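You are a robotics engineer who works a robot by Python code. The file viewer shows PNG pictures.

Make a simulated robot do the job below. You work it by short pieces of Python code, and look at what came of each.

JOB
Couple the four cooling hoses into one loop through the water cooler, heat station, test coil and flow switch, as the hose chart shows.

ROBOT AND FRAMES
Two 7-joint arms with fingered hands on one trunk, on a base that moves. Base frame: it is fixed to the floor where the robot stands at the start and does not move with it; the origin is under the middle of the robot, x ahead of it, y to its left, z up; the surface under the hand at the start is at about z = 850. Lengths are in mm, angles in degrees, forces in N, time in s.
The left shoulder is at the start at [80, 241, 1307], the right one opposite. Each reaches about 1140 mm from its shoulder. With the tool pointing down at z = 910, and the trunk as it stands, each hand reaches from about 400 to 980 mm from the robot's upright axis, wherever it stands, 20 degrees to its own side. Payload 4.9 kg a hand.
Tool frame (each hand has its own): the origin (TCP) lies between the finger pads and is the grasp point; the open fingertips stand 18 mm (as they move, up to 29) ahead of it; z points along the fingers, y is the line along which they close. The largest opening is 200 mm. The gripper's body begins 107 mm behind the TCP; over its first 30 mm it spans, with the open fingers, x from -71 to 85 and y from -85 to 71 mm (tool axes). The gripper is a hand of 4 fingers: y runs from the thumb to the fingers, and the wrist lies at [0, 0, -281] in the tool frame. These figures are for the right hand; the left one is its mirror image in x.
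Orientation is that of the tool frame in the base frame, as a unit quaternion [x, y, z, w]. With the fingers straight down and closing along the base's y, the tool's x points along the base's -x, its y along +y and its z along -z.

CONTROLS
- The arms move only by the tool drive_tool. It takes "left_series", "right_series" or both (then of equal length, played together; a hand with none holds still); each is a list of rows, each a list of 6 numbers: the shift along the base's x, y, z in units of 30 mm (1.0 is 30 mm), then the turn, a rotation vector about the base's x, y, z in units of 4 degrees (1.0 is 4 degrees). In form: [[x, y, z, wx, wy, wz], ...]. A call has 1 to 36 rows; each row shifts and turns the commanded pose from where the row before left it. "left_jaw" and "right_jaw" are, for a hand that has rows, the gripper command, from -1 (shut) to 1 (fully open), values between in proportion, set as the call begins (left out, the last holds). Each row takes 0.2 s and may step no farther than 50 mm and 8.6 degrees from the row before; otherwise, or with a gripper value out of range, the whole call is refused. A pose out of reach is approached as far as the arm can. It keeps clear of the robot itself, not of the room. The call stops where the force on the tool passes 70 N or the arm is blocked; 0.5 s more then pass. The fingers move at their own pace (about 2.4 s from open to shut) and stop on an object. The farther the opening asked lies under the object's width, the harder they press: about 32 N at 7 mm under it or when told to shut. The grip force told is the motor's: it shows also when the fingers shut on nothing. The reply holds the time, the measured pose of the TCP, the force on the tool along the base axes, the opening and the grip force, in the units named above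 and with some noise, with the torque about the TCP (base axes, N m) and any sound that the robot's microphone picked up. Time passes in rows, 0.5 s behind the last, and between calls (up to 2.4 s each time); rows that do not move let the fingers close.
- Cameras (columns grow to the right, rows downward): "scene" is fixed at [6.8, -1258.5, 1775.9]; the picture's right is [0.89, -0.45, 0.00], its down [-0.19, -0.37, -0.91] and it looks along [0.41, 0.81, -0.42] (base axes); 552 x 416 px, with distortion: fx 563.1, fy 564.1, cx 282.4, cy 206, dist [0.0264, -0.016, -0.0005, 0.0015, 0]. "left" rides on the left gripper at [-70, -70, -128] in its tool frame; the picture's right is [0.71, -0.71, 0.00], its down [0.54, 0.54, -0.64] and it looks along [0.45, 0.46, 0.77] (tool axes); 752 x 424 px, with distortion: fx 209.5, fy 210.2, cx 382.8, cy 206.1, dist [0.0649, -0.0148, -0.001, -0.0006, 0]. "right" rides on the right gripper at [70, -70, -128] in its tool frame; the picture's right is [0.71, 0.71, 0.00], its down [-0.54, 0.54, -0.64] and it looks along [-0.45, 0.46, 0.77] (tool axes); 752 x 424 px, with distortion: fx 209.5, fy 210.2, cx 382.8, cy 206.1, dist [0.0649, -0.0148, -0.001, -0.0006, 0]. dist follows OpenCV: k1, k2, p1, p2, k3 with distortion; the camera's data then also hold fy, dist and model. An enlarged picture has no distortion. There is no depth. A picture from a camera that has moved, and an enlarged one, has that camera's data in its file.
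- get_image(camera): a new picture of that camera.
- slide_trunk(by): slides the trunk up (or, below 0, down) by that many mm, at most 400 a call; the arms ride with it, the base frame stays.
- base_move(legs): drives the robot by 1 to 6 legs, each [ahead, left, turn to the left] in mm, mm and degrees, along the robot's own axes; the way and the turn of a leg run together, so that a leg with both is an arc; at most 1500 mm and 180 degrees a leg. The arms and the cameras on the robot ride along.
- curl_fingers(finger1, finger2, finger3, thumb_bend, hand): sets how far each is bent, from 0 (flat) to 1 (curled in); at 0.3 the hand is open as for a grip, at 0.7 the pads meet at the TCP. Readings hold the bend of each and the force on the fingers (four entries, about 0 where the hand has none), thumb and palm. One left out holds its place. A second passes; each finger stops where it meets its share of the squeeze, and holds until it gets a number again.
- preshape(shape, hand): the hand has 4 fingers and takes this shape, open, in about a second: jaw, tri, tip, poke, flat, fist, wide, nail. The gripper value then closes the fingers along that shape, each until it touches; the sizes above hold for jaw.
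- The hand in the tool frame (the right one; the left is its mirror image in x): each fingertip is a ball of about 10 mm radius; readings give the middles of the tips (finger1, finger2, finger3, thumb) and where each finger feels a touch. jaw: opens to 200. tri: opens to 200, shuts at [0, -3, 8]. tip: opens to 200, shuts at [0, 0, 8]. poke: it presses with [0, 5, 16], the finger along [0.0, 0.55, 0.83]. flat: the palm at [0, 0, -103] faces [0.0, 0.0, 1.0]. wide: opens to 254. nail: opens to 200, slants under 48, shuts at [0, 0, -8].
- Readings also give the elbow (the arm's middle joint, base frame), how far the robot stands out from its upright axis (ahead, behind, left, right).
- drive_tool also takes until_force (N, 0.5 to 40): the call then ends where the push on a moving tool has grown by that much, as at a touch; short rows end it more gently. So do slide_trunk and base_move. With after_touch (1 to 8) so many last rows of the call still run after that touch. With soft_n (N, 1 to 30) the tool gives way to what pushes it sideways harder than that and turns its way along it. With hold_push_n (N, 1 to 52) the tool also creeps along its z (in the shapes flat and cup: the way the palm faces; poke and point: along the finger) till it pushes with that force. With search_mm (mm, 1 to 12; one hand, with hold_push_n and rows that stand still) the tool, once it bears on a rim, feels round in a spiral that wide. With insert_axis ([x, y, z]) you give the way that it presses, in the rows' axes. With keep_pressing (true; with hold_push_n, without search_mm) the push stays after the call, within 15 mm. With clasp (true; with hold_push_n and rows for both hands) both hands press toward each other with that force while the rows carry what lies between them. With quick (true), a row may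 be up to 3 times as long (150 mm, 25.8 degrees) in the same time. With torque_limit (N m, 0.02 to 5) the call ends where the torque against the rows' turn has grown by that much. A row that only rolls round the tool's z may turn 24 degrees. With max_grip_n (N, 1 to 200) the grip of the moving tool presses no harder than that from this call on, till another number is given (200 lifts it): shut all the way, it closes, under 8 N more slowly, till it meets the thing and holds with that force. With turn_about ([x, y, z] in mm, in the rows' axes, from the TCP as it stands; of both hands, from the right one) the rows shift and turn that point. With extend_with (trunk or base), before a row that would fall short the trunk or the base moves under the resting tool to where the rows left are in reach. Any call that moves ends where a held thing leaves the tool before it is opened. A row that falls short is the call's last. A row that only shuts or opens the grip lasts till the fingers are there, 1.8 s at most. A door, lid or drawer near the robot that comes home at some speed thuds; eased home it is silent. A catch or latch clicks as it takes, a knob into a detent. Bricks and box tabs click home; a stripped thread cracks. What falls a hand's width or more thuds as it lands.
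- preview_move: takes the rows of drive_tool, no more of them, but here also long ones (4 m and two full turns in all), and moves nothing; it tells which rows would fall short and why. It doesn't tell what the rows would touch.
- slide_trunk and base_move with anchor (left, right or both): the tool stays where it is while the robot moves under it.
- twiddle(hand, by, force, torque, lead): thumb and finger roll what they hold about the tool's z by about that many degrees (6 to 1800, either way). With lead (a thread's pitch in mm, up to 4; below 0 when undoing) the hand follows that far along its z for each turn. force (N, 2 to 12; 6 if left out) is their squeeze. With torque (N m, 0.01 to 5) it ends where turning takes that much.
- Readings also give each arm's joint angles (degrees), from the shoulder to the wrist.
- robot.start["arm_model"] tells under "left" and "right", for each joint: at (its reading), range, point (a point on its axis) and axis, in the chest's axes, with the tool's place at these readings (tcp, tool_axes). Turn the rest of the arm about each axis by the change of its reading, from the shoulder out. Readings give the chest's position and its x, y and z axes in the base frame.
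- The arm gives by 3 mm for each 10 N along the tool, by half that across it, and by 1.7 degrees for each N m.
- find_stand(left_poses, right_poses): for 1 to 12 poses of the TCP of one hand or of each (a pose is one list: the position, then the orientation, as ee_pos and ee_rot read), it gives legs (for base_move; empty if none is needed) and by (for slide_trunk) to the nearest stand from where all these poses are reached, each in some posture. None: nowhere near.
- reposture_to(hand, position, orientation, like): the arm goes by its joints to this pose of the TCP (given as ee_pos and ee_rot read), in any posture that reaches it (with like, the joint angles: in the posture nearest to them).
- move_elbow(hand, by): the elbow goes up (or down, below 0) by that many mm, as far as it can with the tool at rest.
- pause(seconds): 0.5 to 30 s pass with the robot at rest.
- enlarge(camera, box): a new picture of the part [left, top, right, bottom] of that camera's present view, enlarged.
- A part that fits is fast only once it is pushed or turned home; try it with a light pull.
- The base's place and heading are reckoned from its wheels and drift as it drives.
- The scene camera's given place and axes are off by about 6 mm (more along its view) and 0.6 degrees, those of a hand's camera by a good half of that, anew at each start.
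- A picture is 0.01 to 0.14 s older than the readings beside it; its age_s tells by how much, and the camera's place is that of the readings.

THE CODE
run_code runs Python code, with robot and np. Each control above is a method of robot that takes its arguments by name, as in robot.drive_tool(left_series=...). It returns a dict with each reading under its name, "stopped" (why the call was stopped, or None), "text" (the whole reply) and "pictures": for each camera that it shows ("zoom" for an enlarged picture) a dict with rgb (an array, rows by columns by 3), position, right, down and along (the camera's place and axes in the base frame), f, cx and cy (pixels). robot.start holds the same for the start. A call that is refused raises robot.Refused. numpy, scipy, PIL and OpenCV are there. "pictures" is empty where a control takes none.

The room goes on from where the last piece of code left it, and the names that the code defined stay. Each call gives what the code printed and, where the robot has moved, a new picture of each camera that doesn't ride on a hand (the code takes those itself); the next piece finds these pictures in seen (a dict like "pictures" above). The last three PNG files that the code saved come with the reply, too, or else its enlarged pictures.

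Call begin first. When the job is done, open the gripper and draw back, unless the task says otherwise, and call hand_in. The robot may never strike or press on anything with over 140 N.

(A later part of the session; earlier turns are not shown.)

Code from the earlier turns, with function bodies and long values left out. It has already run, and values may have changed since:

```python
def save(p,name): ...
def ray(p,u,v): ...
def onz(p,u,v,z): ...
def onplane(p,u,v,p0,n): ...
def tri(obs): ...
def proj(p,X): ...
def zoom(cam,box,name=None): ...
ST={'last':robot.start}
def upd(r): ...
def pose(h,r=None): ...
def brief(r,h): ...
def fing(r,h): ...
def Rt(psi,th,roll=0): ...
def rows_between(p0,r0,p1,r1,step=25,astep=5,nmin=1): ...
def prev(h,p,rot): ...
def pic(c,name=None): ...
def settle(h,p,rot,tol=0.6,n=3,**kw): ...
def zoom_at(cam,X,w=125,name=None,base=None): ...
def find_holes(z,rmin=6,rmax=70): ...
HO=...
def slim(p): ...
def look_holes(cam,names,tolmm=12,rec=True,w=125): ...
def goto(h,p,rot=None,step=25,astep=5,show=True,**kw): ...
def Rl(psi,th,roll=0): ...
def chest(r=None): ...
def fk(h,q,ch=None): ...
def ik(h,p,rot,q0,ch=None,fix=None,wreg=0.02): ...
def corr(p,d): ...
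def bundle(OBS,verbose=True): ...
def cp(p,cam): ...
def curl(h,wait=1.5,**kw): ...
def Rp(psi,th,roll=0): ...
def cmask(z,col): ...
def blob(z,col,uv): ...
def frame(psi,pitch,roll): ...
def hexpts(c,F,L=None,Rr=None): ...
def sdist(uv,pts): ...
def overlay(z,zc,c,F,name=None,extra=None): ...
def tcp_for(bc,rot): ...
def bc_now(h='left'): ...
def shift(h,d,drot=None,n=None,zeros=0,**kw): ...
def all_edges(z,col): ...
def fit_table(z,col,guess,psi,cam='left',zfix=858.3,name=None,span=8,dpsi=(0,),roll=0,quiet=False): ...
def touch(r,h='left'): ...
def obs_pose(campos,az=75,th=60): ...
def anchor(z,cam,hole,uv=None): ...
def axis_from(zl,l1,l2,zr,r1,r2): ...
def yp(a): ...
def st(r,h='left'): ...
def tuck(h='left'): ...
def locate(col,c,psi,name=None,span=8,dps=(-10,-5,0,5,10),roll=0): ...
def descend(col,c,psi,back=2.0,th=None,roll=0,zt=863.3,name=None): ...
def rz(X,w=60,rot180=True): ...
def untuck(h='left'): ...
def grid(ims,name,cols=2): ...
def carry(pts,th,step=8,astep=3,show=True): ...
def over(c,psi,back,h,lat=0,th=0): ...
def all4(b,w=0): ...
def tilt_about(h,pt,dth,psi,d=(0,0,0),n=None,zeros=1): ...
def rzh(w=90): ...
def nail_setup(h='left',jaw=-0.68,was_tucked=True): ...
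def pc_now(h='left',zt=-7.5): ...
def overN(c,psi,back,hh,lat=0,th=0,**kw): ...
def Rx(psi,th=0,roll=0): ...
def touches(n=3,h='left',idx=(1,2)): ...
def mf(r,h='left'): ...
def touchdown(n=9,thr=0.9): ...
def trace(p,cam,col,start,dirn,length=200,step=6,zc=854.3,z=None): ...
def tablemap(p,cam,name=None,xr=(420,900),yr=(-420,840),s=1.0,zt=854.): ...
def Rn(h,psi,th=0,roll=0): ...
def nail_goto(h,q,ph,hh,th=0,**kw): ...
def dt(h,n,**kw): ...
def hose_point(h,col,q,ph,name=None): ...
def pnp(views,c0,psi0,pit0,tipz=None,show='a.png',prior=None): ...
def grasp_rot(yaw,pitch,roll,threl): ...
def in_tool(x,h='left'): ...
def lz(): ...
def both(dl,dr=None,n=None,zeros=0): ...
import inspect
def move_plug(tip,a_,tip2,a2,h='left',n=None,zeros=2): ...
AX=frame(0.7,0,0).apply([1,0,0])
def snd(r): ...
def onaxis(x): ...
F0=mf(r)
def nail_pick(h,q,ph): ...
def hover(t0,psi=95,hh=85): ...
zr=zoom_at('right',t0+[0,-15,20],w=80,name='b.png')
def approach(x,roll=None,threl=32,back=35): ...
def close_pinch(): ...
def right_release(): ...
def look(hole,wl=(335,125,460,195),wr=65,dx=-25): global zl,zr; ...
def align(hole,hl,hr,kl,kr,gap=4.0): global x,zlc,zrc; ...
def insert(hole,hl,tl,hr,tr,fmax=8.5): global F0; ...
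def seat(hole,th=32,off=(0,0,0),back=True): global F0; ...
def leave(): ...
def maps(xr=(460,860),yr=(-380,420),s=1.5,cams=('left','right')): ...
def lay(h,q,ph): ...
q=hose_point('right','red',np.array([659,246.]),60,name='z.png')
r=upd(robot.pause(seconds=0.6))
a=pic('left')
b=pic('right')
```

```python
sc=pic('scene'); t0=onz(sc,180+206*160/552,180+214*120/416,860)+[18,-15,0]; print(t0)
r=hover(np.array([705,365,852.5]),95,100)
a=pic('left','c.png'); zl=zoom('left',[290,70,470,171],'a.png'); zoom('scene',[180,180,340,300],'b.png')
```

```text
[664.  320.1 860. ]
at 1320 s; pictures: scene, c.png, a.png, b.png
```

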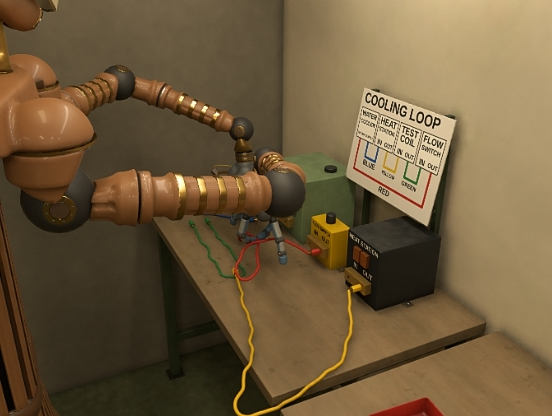

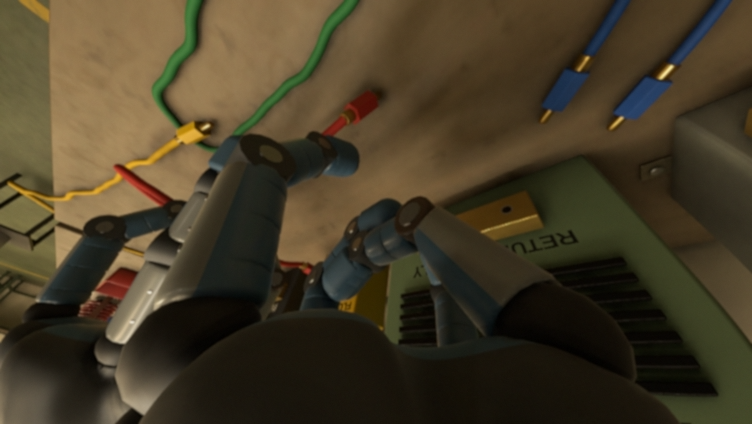

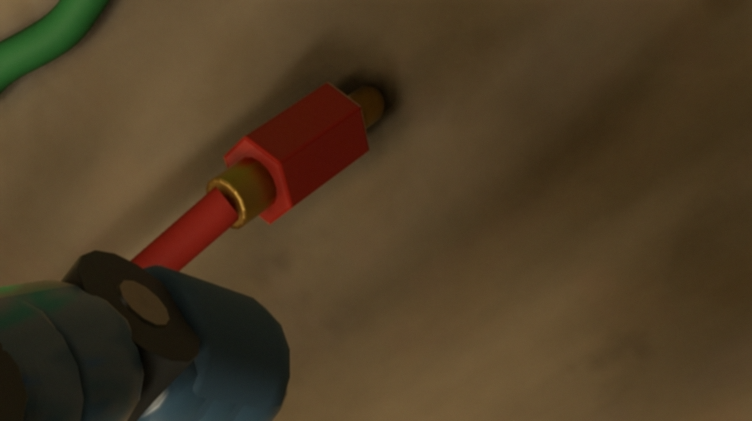

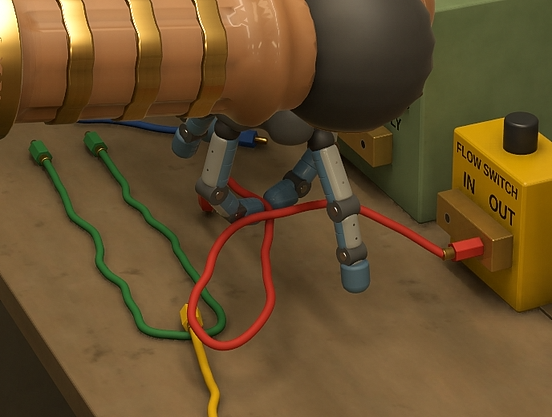

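```python
x=pnp([(zl,cp(zl,'left'),dict(front=[None,(329,84),(363,108),(369,149)],rear=[(223,159),(246,137),(281,160),(291,205),(271,223)],tip=(376,100),joint=(226,201)))],np.array([675,340,872.]),80,-45,tipz=852.5)
p0,r0=pose('right'); print(p0,[ (p0+r0.apply(t)).round() for t in ST['last']['right_fingertips']])
```

```text
pose c [676.2 339.4 876.2] yaw 58.0 pitch -61.4 roll -3.7 rms 1.6 tip [683.3 350.8 851.6]
[668.8 176.3 941.2] [array([700.,  62., 917.]), array([653., 170., 948.]), array([638., 293., 957.]), array([676., 176., 950.])]
at 1320 s; pictures: a.png
```

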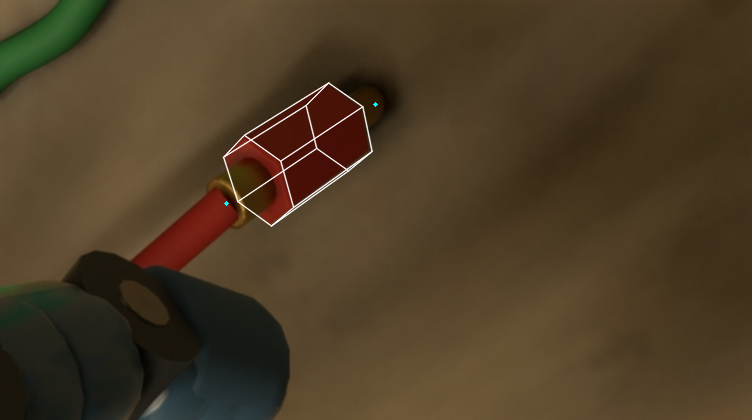

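```python
r=curl('right',1,finger3=0.47); st(r,'right')
r=shift('right',[4,-14,-5],n=4,zeros=3)
r=hover(np.array([690,345,852.5]),85,85)
a=pic('left','c.png'); zl=zoom_at('left',[678,328,872],w=130,name='a.png'); zoom('scene',[180,180,340,300],'b.png')
p0,r0=pose('right'); print(p0,[ (p0+r0.apply(t)).round() for t in ST['last']['right_fingertips']])
```

```text
t 1321.9 bend [0.23, 0.72, 0.33, 0.65] ff [0.1, 0.0, 0.0, 0.0, 0.0] tips [[121.0, -0.8, 3.6], [0.6, 16.8, -7.4], [-100.8, -0.6, 11.8], [0.3, -7.2, -8.5]] [] F [-0.58, 0.19, -0.56] 
[670.8 162.8 936.2] [array([702.,  48., 912.]), array([655., 157., 943.]), array([648., 249., 938.]), array([678., 163., 945.])]
at 1326 s; pictures: scene, c.png, a.png, b.png
```

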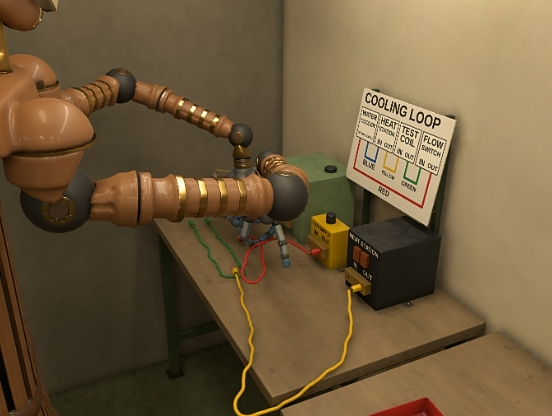

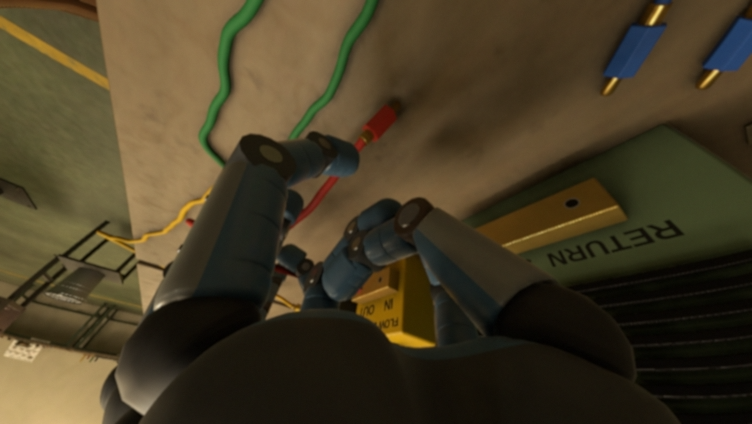

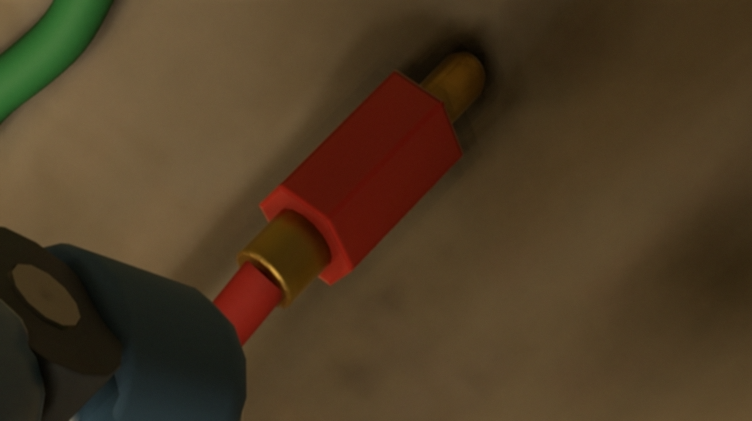

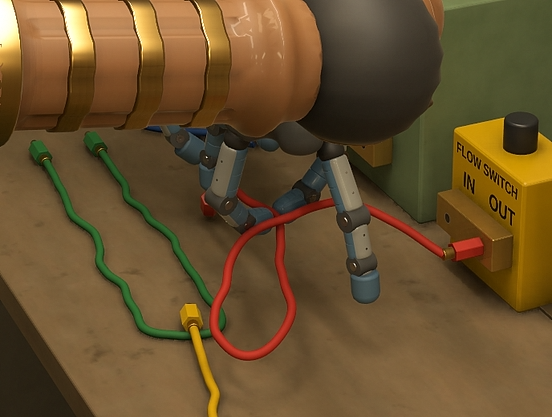

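```python
x=pnp([(zl,cp(zl,'left'),dict(front=[None,(396,71),(444,101),(462,152)],rear=[(260,205),(281,185),(328,216),(353,268),(330,285)],tip=(467,68),joint=(263,279)))],np.array([675,330,872.]),80,-45,tipz=852.5,show='b.png')
st(ST['last'],'right')
if -55<x[4]<-30: G,z1,z2=approach(x)
```

```text
pose c [675.1 330.7 873.2] yaw 68.5 pitch -52.5 roll 10.0 rms 1.5 tip [681.3 346.5 851. ]
t 1325.7 bend [0.23, 0.72, 0.38, 0.65] ff [0.1, 0.1, 0.0, 0.0, 0.0] tips [[121.0, -0.8, 3.6], [0.6, 16.8, -7.4], [-88.0, -0.2, 12.8], [0.3, -7.2, -8.5]] [] F [-0.51, -0.06, -0.44] 
roll -20.036200922899866 toolz [ 0.2 -0.4 -0.9]
t 1331.7 bend [0.63, 0.87, 0.63, 1.0] ff [0.0, 0.0, 0.0, 0.0, 0.0] tips [[-27.9, 0.2, 8.4], [0.0, -8.6, -31.9], [28.4, 0.0, 7.9], [-0.2, 34.2, -56.4]] [] F [-0.11, 0.17, 0.04] 
err [1.7 1.3 0.5]
at 1332 s; pictures: scene, b.png, a.png
```

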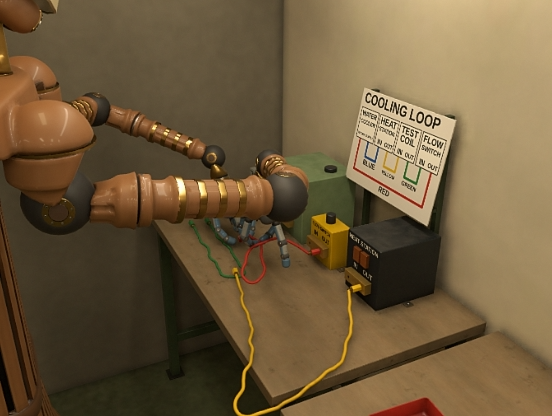

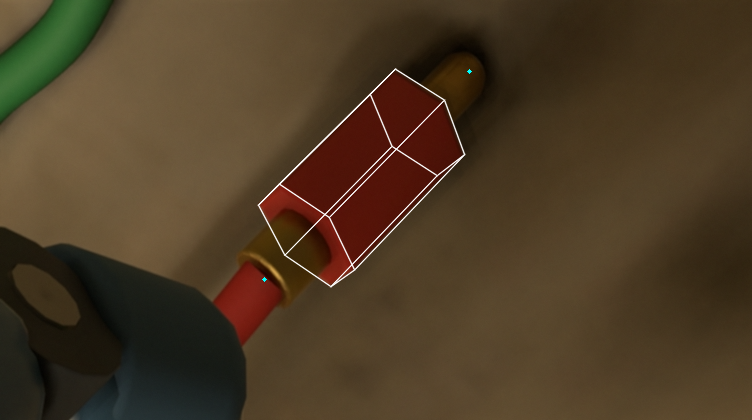

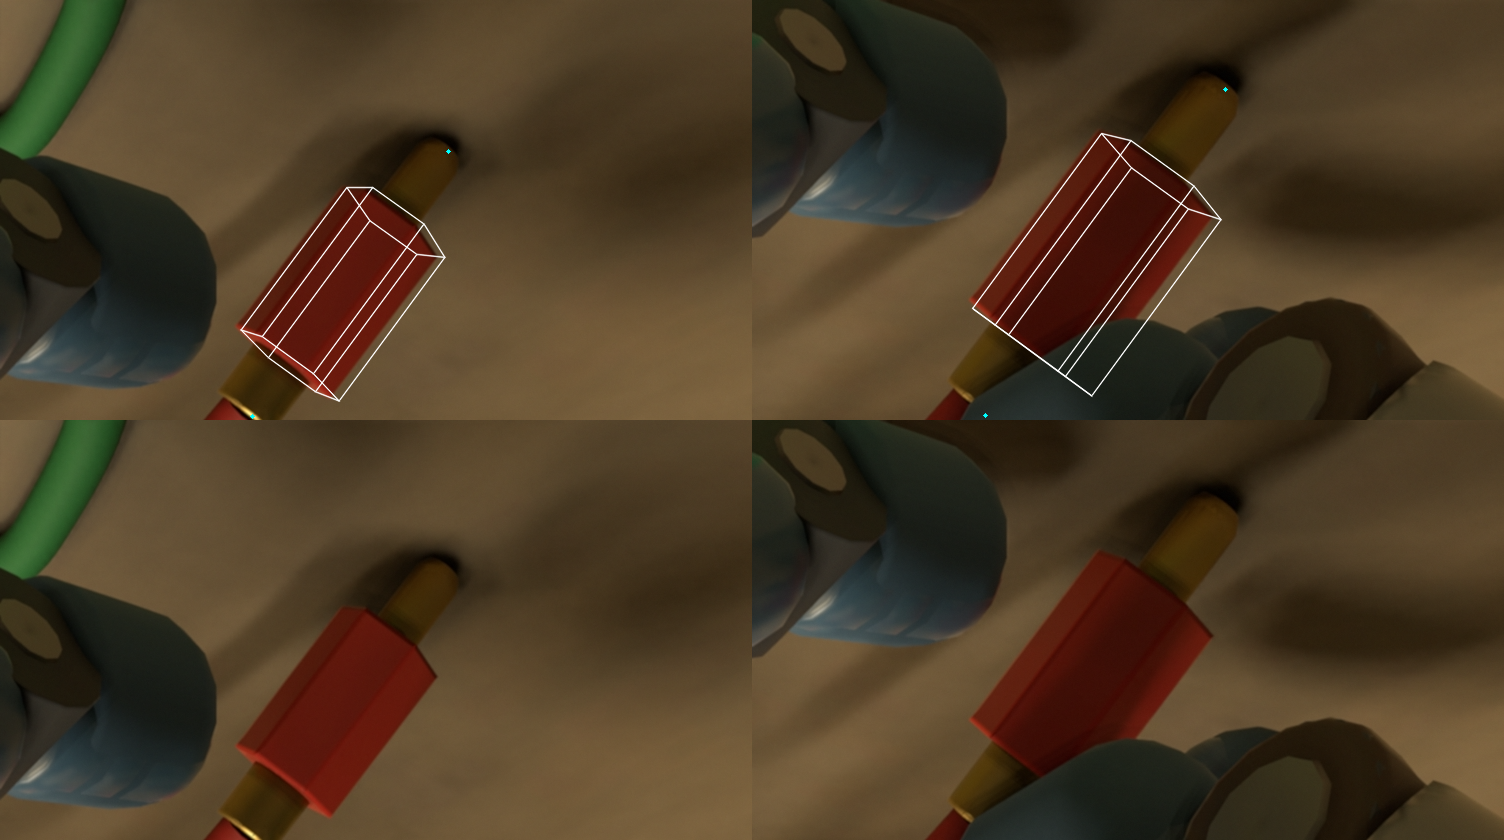

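```python
r=close_pinch(); z3=zoom('left',[325,145,450,215])
r=shift('left',[5,10,25],n=4,zeros=1); st(r)
r=shift('right',[0,0,-30],n=4,zeros=1); b1=pic('right')
r=upd(robot.preshape(shape='nail',hand='right')); st(r,'right'); b2=pic('right')
grid([z3['rgb'],b1['rgb'],zoom('scene',[180,180,340,300])['rgb'],b2['rgb']],'a.png')
```

```text
t 1334.8 bend [0.67, 0.87, 0.67, 1.0] ff [6.2, 0.1, 6.1, 0.0, 0.0] tips [[-16.3, -0.6, 8.2], [0.3, -8.1, -30.6], [16.2, 0.2, 9.4], [0.4, 35.1, -55.6]] ['left_touch: [[-7.8, -0.1, 9.0], -, [7.5, 0.0, 9.5], -]'] F [0.1, -0.06, -0.3] 
t 1336.7 bend [0.66, 0.87, 0.67, 1.0] ff [6.7, 0.1, 6.9, 0.0, 0.0] tips [[-15.9, -0.2, 9.9], [0.3, -8.1, -30.6], [14.2, 0.2, 10.0], [0.2, 34.3, -55.9]] ['left_touch: [[-9.3, 0.7, 10.5], -, [7.7, -0.1, 9.6], -]'] F [-0.27, 0.23, 0.88] 
t 1337.9 bend [0.66, 0.87, 0.67, 1.0] ff [6.5, 0.0, 6.5, 0.0, 0.1] tips [[-15.9, -0.2, 9.9], [0.4, -7.6, -31.3], [14.2, 0.2, 10.0], [0.1, 34.3, -57.0]] ['left_touch: [[-9.0, 0.3, 10.3], -, [7.6, -0.2, 10.0], -]'] F [0.7, -0.2, 0.4] 
t 1340.5 bend [0.0, 0.31, 0.0, 0.31] ff [0.0, 0.0, 0.0, 0.0, 0.1] tips [[140.4, 0.4, -9.3], [-0.3, 106.6, 9.2], [-144.1, 0.4, -11.1], [0.3, -108.9, 8.3]] [] F [-0.2, 0.0, 0.4]
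at 1341 s; pictures: scene, a.png
```

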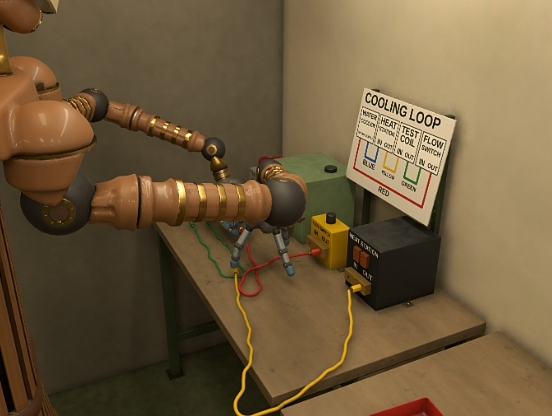

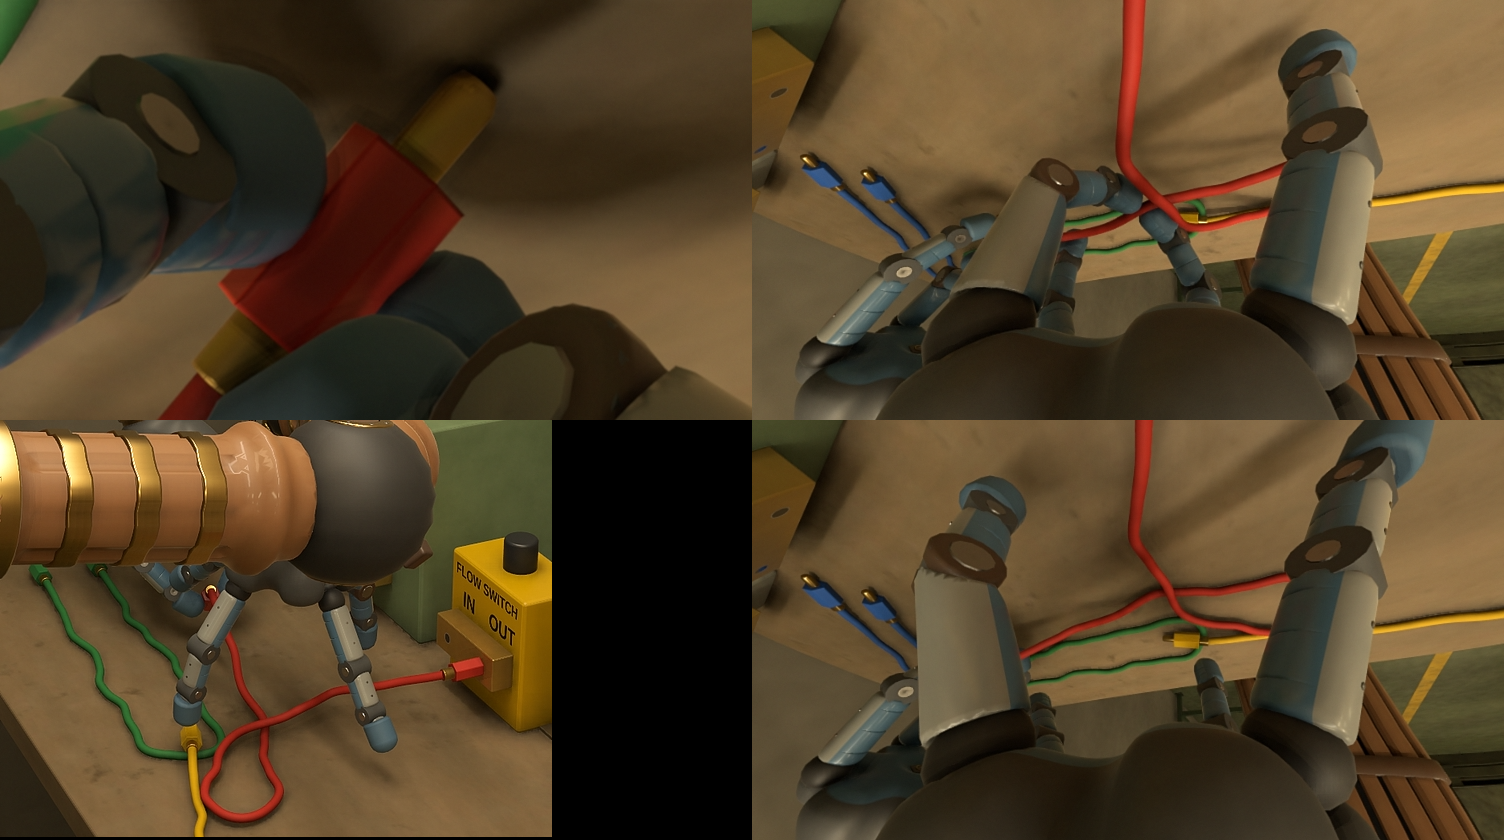

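```python
r=shift('right',[-10,-30,120],n=8,zeros=1); r=upd(robot.preshape(shape='fist',hand='right')); st(r,'left')
r=shift('left',[5,25,45],n=5,zeros=0)
r=carry([(705,390,950,50),(730,400,935,22),(752,401,920,0.7)],30,step=8,astep=3)
p_,q_=obs_pose([748,45,1000]); r=goto('right',p_,q_,step=20,astep=4)
r=carry([(789,401,909,0.7)],30,step=8,astep=3); r=upd(robot.pause(seconds=0.6))
look('cRET')
```

```text
t 1344.3 bend [0.66, 0.87, 0.67, 1.0] ff [6.6, 0.0, 6.5, 0.1, 0.1] tips [[-15.1, -1.3, 10.5], [-0.5, -7.5, -31.6], [15.1, -0.8, 10.3], [0.1, 34.4, -57.1]] ['left_touch: [[-9.0, -1.3, 10.3], -, [7.8, -1.4, 9.4], -]'] F [0.0, 0.3, -1.1] 
t 1350.3 bend [0.66, 0.87, 0.67, 1.0] ff [6.4, 0.1, 6.5, 0.1, 0.0] tips [[-15.9, 0.8, 9.6], [0.0, -7.6, -30.5], [15.3, -0.3, 10.9], [-0.2, 34.2, -55.7]] ['left_touch: [[-9.0, -0.2, 9.2], -, [7.7, -0.2, 10.5], -]'] F [0.1, -0.4, -0.4] 
t 1352.8 bend [0.66, 0.87, 0.67, 1.0] ff [6.5, 0.1, 6.7, 0.0, 0.0] tips [[-15.9, 0.8, 9.6], [0.0, -7.6, -30.5], [15.2, -0.8, 9.8], [-0.2, 34.2, -55.7]] ['left_touch: [[-9.4, 0.1, 10.5], -, [7.5, -0.3, 10.2], -]'] F [-0.6, -0.5, 0.2] 
t 1354.9 bend [0.66, 0.87, 0.67, 1.0] ff [6.5, 0.1, 6.6, 0.0, 0.0] tips [[-15.9, 0.8, 9.6], [0.0, -8.5, -31.1], [15.2, -0.8, 9.8], [-0.2, 34.2, -55.7]] ['left_touch: [[-8.4, 0.3, 9.9], -, [8.1, -0.4, 10.6], -]'] F [0.7, -0.9, -0.3] 
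goto right pos [717.1 203.9 996.2] err [-1.  -0.1 -0.4] aerr [ 0.1 -0.1 -0.1] F [0.0, -0.5, -0.4] stop None elbow [441.6, -390.4, 1138.0] J [28.8, 60.4, -89.2, 94.9, 75.4, -34.1, -107.7] []
t 1360.1 bend [0.66, 0.87, 0.67, 1.0] ff [6.5, 0.0, 6.7, 0.0, 0.0] tips [[-15.9, 0.8, 9.6], [-0.2, -8.1, -31.6], [15.2, -0.8, 9.8], [-0.2, 34.2, -55.7]] ['left_touch: [[-8.4, 0.0, 9.9], -, [9.0, 0.2, 9.9], -]'] F [0.5, 0.8, 0.0] 
[789.6 402.6 909.6] pred hole L [511.8  80.7] R [256.8 530.7]
at 1361 s; pictures: scene, a.png
```

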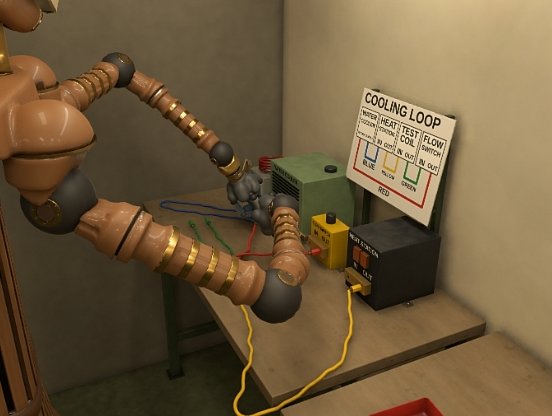

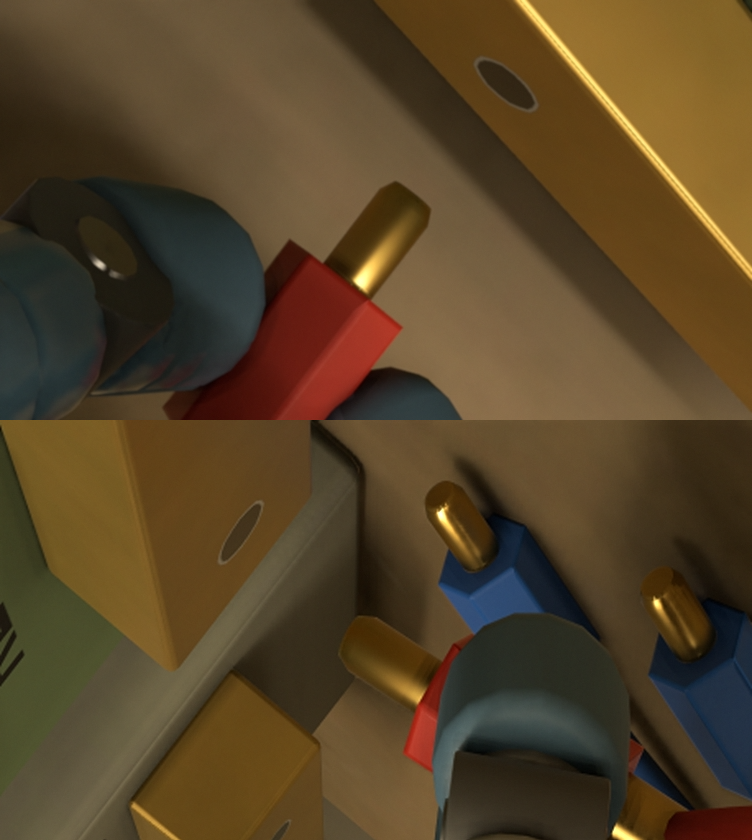

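```python
align('cRET',(506,84),(241,533),dict(front=[(290,239),(311,255),(370,301),(402,328)],tip=(409,197)),dict(tip=(355,636),c1=[(471,635),(458,645),(417,708),(404,750)]))
```

```text
left anchor uv [506  84] off [ 0.7 -0.2  0.4]
right anchor uv [241 113] off [-1.4 -0.1 -1.6]
pose c [792.3 401.  906.3] yaw 3.8 pitch 6.4 roll 28.5 rms 2.0 tip [820.1 402.8 909.4]
pinch along -2.2  lateral(tool x) -1.8  above axis 3.5  threl 23.8 yawrel 3.0
tip-hole [-19.3   0.9   0.4]
t 1362.4 bend [0.66, 0.87, 0.67, 1.0] ff [6.5, 0.1, 6.6, 0.0, 0.0] tips [[-15.9, 0.8, 9.6], [-0.2, -8.1, -31.6], [15.2, -0.8, 9.8], [-0.2, 34.2, -55.7]] ['left_touch: [[-8.8, -0.1, 9.6], -, [8.1, 0.2, 9.9], -]'] F [-0.01, -0.24, -0.34] 
[805.9 403.5 911.3] pred hole L [463.7 190.3] R [325.8 599.8]
at 1362 s; pictures: scene, b.png, a.png
```

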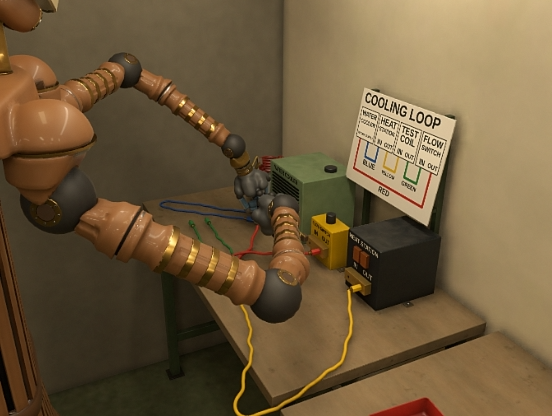

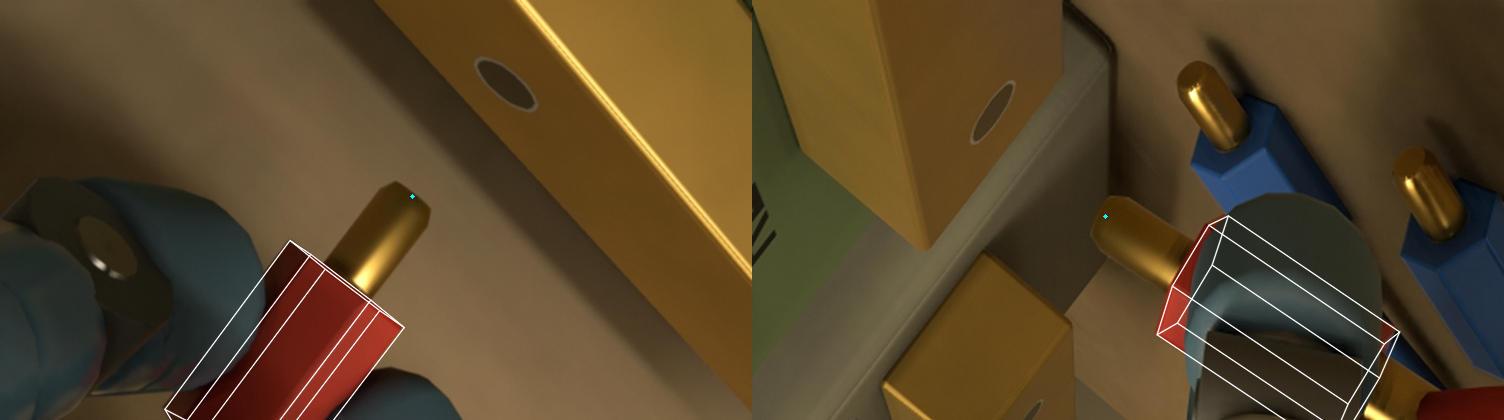

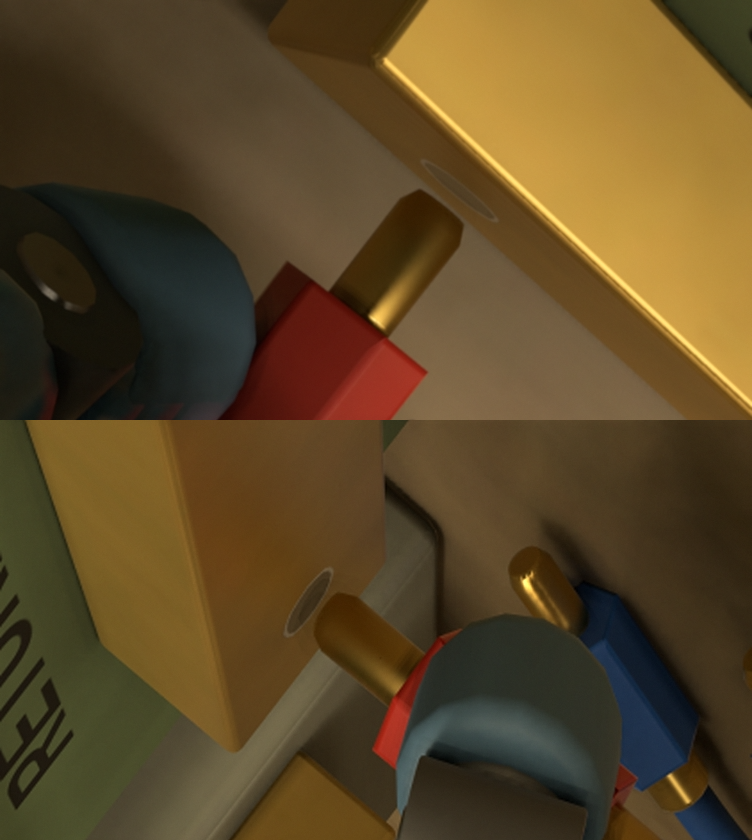

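```python
def theta(): 
    p0,r0=pose('left'); z=r0.apply([0,0,1]); return np.degrees(np.arctan2(z[0],-z[2]))
def insert(hole,hl,tl,hr,tr,fmax=8.0):
    global F0
    zlc=anchor(zl,'left',hole,hl); zrc=anchor(zr,'right',hole,(hr[0],hr[1]-420))
    tip,res=tri([(zlc,*tl),(zrc,tr[0],tr[1]-420)]); e=HO[hole]-tip; print('tip-hole',-e,res,'theta',theta()); g=e@AX; e-=AX*g
    r=shift('left',e,n=1,zeros=3); F0=mf(r); b0=bc_now(); s=0; leaned=False
    while s<g+20:
        r=shift('left',AX*3,n=2,zeros=2); s+=3; f=mf(r)-F0; print('s-g %.1f'%(s-g),(bc_now()-b0).round(1),f,r['left_finger forces'][:3],snd(r))
        if f[0]<-fmax: break
        if s-g<3.5 and f[0]<-2.5: print('RIM'); look(hole,(345,130,445,186),60,-12); return False
        if s-g>7 and not leaned and theta()<28:
            leaned=True; p0,r0=pose('left'); r=shift('left',[0,0,0],drot=[0,-(30-theta()),0],n=4,zeros=2,turn_about=list(map(float,r0.apply([0,1,10])))); print('leaned',mf(r)-F0)
    look(hole,(335,135,460,205),60,-20); return s-g>10
print(insert('cRET',(459,190),(439,208),(309,602),(329,611)))
```

```text
left anchor uv [459 190] off [ 0.3 -0.4  0.2]
right anchor uv [309 182] off [-1.4 -0.  -1.6]
tip-hole [-2.5  0.2 -0.8] [0.1 0.1] theta 23.732011856870233
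s-g 0.5 [ 3.3 -1.3 -2. ] [-0.1 -0.4 -0.3] [6.4, 0.0, 6.6] []
s-g 3.5 [ 5.9 -0.9 -1.4] [-1.  -0.2  0. ] [6.7, 0.0, 6.6] []
s-g 6.5 [ 7.6 -0.5 -2. ] [-2.9  0.5  0.5] [6.9, 0.0, 6.7] []
s-g 9.5 [ 8.8 -1.1 -2.1] [-4.2  0.1  0.4] [7.0, 0.1, 7.1] []
leaned [-3.5 -0.3 -0.9]
s-g 12.5 [12.6 -0.7 -1.9] [-6.6 -0.4  0.2] [7.0, 0.0, 7.4] []
s-g 15.5 [15.6 -1.3 -1.5] [-8.6  0.5  1.2] [8.3, 0.0, 7.5] []
[820.6 401.9 912.6] pred hole L [356.5 204.1] R [273.1 552.5]
True
at 1373 s; pictures: scene, a.png
```

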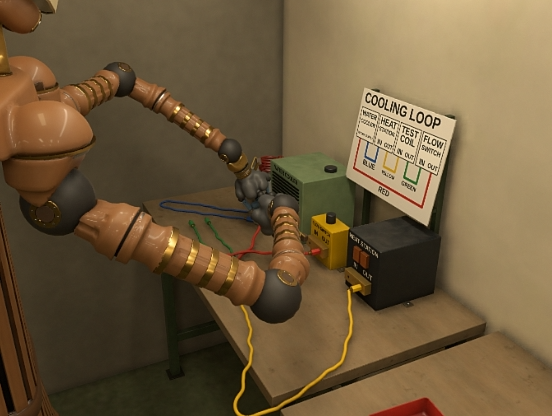

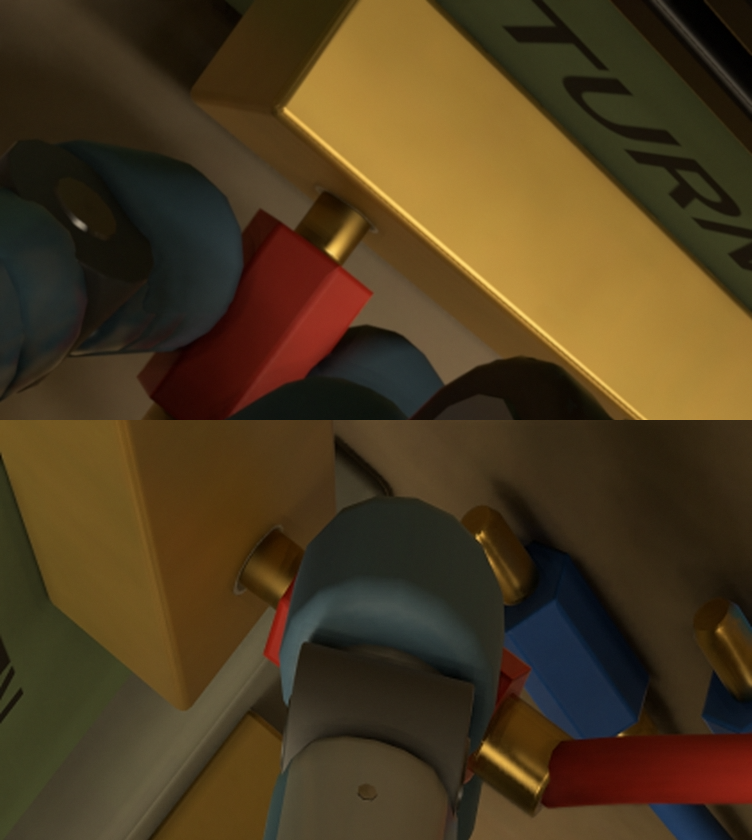

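```python
def seat(hole,th=33,off=(0,0,0),back=True):
    global F0
    if back:
        r=shift('left',-AX*8,n=3,zeros=2); print('eased',mf(r)-F0)
        r=curl('left',0.5,finger1=0.62,finger3=0.62)
    rot=Rp(0.7,th); tgt=HO[hole]-41.5*AX+np.array(off)+[0,0,0.5]-rot.apply([0,-1,10])
    r=goto('left',tgt,rot,step=5,astep=2,show=False); r=upd(robot.pause(seconds=0.6)); F0=mf(r); p1,_=pose('left'); print('err',p1-tgt)
    r=curl('left',0,finger1=0.66,finger3=0.66); r=curl('left',0,finger1=0.685,finger3=0.685); r=curl('left',1,finger1=0.74,finger3=0.74); st(r)
    ims=[zoom('left',[335,125,460,195])['rgb'],zoom_at('right',HO[hole]+[-20,0,0],w=60)['rgb']]
    snapped=False; mv=np.zeros(3)
    for i in range(11):
        f=mf(r)-F0; lat=np.clip(f*0.3,-1.2,1.2); lat[0]=0; d=AX*5+lat; mv+=d; fp=f
        r=shift('left',d,n=3,zeros=2); f=mf(r)-F0; print(bc_now(),f,r['left_finger forces'][:3],snd(r))
        if snd(r): snapped=True
        if snapped or f[0]<-46 or r['stopped'] or (i>1 and f[0]>fp[0]+3): break
    r=shift('left',-mv+(AX*6 if snapped else 0),n=6,zeros=2); print('eased / light pull',mf(r)-F0)
    r=curl('left',0.5,finger1=0.62,finger3=0.62)
    ims+=[zoom('left',[335,125,460,195])['rgb'],zoom_at('right',HO[hole]+[-20,0,0],w=60)['rgb']]
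    grid(ims,'a.png',cols=2); return snapped
print(seat('cRET',off=(0,0,1)))
```

```text
eased [ 0.8  0.4 -1.4]
err [-0.6 -2.4 -0.3]
t 1383.6 bend [0.69, 0.86, 0.7, 1.0] ff [6.0, 0.1, 4.0, 0.1, 0.0] tips [[-12.9, 0.6, 8.8], [-0.7, -7.6, -30.3], [12.3, 0.0, 8.7], [0.3, 35.0, -56.1]] ['left_touch: [[-6.0, 0.9, 9.6], -, [5.2, 2.1, 10.0], -]'] F [0.0, 0.32, 0.44] 
[798.  401.2 912.7] [-4.5 -0.2  0.7] [6.5, 0.0, 4.9] []
[801.5 401.5 912.3] [-10.2  -0.8   3.1] [7.6, 0.0, 7.4] []
[804.8 402.  914.6] [-16.5  -1.8   2.8] [8.2, 0.0, 10.2] []
[807.6 401.6 914.1] [-20.8  -0.    3.5] [10.3, 0.0, 12.0] []
[811.9 401.9 914.6] [-26.7  -0.2   3.7] [12.8, 0.0, 15.1] []
[814.3 401.1 915.1] [-32.3   0.2   4.5] [16.9, 0.0, 18.1] []
[818.9 398.5 917.6] [-38.1  -0.2   5.1] [19.8, 0.1, 21.5] []
[822.9 401.3 918.1] [-35.4   0.4   7.2] [20.5, 0.1, 21.2] ['heard: snap']
eased / light pull [3.8 0.9 1.5]
True
at 1400 s; pictures: scene, a.png
```

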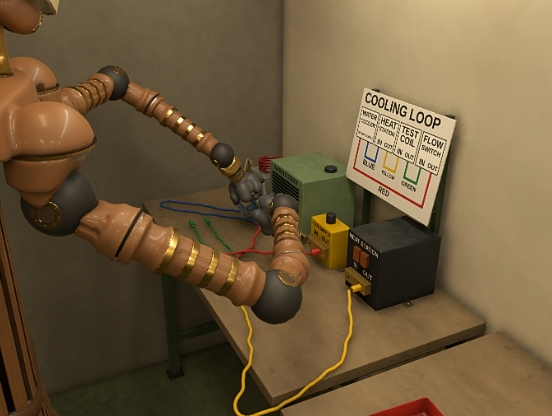

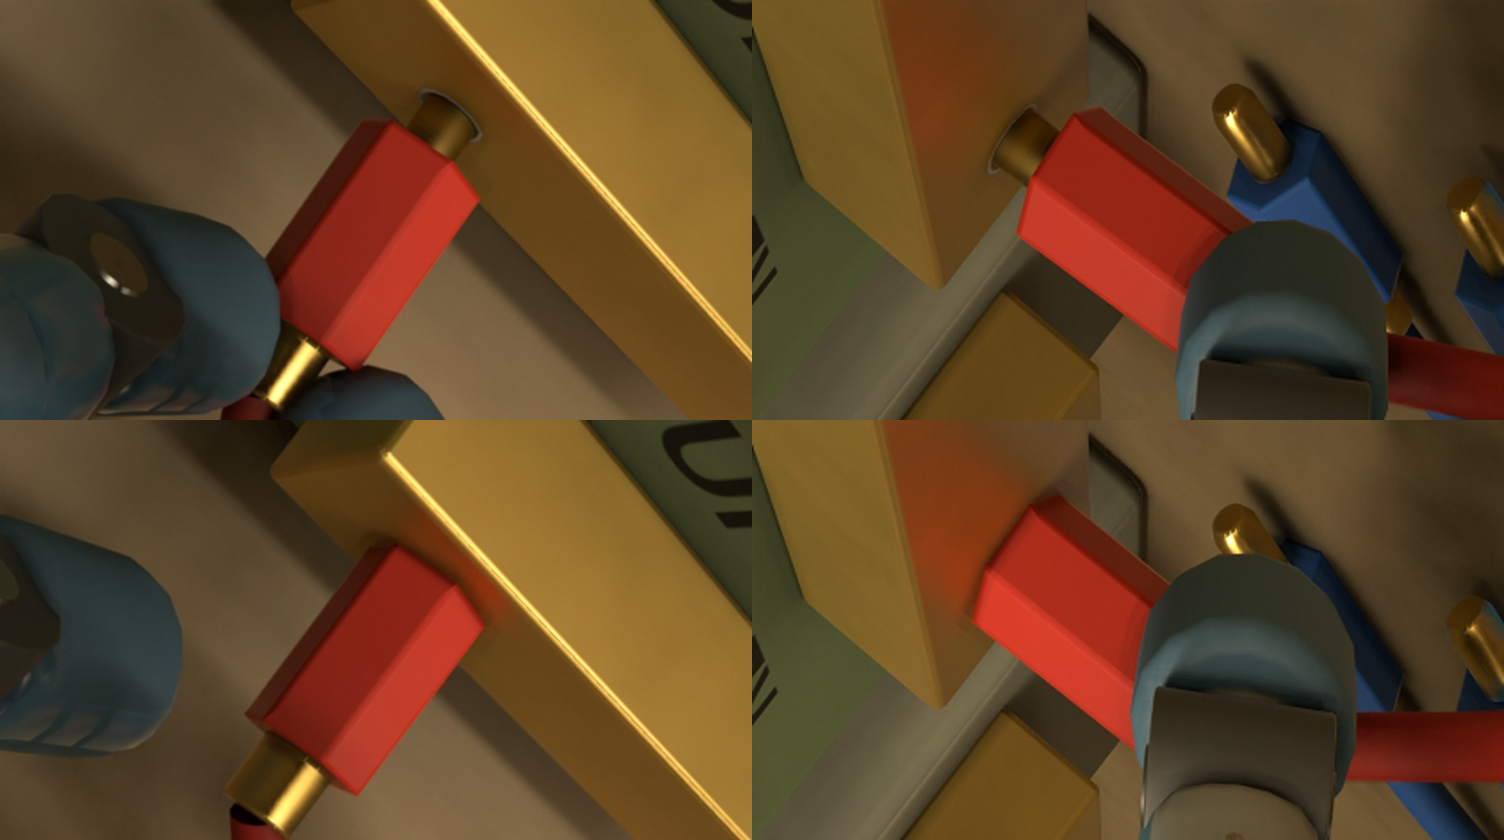

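```python
r=leave()
r=goto('left',[680,560,1060],Rp(90,-10),step=20,astep=4)
r=goto('right',[650,120,1040],Rt(85,10),step=20,astep=4,show=False)
r=upd(robot.preshape(shape='nail',hand='right')); r=dt('right',8,jaw=-0.7,max_grip_n=5)
r=goto('right',[640,130,1020],Rt(85,0),step=20,astep=4,show=False)
ps=maps(xr=(440,880),yr=(-100,840),s=1.3); zoom('scene',[140,180,360,345],'c.png')
```

```text
goto left pos [ 680.4  562.2 1060.4] err [0.4 2.2 0.4] aerr [ 0.  -0.1  0.2] F [-0.1, -0.6, -0.8] stop None elbow [277.6, 627.4, 1463.6] J [68.1, 105.2, -111.7, 83.3, 118.9, -69.5, -84.2] []
at 1419 s; pictures: scene, b.png, a.png, c.png
```

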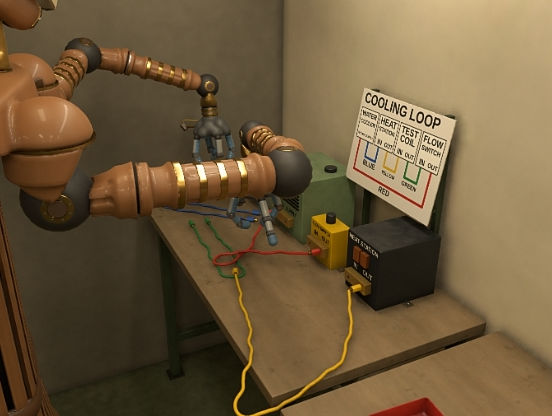

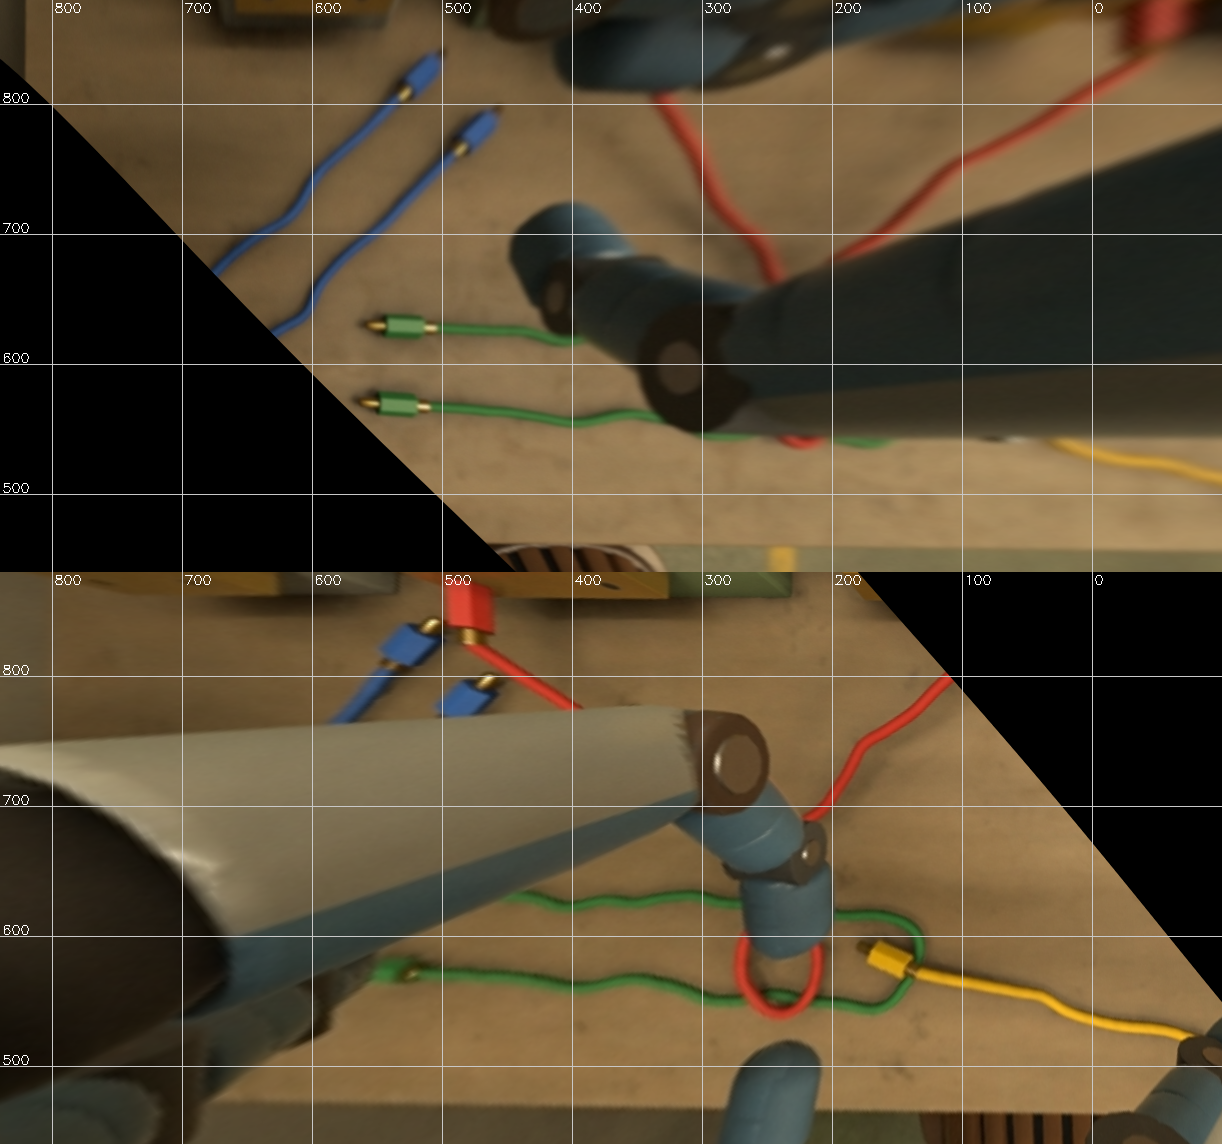

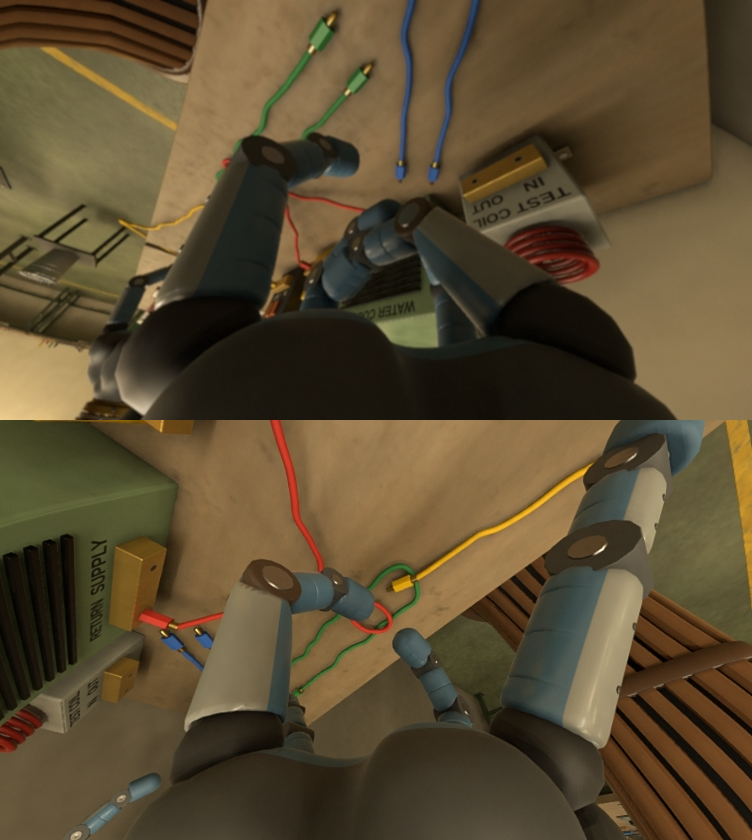

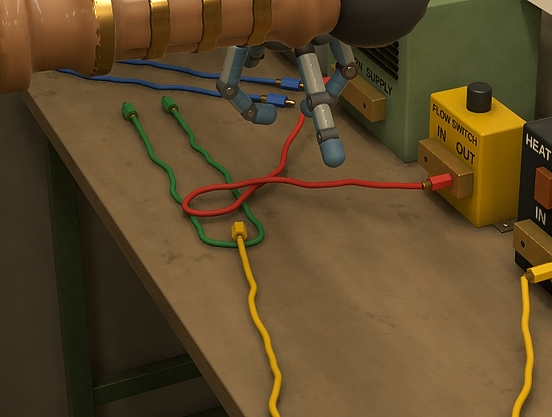

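```python
for X in ([620,330],[620,380],[620,420],[680,350],[680,400],[560,420],[560,460]):
    t=prev('right',[X[0],X[1],858],Rt(80,0)); print(X,t.split('\n')[0][:260])
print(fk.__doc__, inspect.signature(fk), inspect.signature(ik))
for X,ps in (([650,610],-45),([680,660],-45),([640,-100],90),([640,-100],135),([650,250],45)):
    t=prev('left',[X[0],X[1],1000],Rl(ps,0)); print(X,ps,t[:300])
print(ST['last']['left_joint angles'],[l for l in ST['last']['text'].split('\n') if 'allow' in l])
```

```text
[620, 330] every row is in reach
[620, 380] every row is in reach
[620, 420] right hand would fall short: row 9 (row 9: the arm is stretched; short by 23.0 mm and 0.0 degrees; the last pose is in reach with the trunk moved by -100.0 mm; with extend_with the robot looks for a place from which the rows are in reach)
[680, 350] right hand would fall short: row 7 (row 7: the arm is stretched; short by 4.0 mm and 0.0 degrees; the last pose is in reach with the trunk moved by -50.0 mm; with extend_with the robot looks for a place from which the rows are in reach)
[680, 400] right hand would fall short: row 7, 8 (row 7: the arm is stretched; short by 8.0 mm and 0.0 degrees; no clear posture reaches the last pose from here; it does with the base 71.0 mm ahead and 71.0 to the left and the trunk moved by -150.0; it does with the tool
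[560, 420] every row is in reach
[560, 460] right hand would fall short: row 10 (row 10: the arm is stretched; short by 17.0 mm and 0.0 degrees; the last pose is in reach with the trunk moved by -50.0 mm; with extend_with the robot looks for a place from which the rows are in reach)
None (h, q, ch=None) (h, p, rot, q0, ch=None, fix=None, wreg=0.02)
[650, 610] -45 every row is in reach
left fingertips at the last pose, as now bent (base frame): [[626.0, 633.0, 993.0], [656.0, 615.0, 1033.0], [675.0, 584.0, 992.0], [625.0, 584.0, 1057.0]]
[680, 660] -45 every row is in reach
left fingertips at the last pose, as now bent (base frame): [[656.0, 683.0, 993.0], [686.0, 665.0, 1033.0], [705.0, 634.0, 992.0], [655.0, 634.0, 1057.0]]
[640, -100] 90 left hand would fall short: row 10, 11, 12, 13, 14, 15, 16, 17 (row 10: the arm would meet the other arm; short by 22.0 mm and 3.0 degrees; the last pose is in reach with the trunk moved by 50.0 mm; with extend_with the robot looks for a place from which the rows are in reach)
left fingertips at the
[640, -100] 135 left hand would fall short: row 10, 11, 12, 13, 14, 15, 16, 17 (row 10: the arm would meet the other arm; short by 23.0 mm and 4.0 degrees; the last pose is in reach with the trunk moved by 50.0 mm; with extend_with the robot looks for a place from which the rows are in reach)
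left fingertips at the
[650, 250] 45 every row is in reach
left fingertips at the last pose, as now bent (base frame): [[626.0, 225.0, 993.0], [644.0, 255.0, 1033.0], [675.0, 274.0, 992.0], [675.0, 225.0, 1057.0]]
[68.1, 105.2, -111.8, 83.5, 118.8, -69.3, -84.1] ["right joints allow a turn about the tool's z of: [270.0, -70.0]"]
at 1419 s; pictures: scene
```

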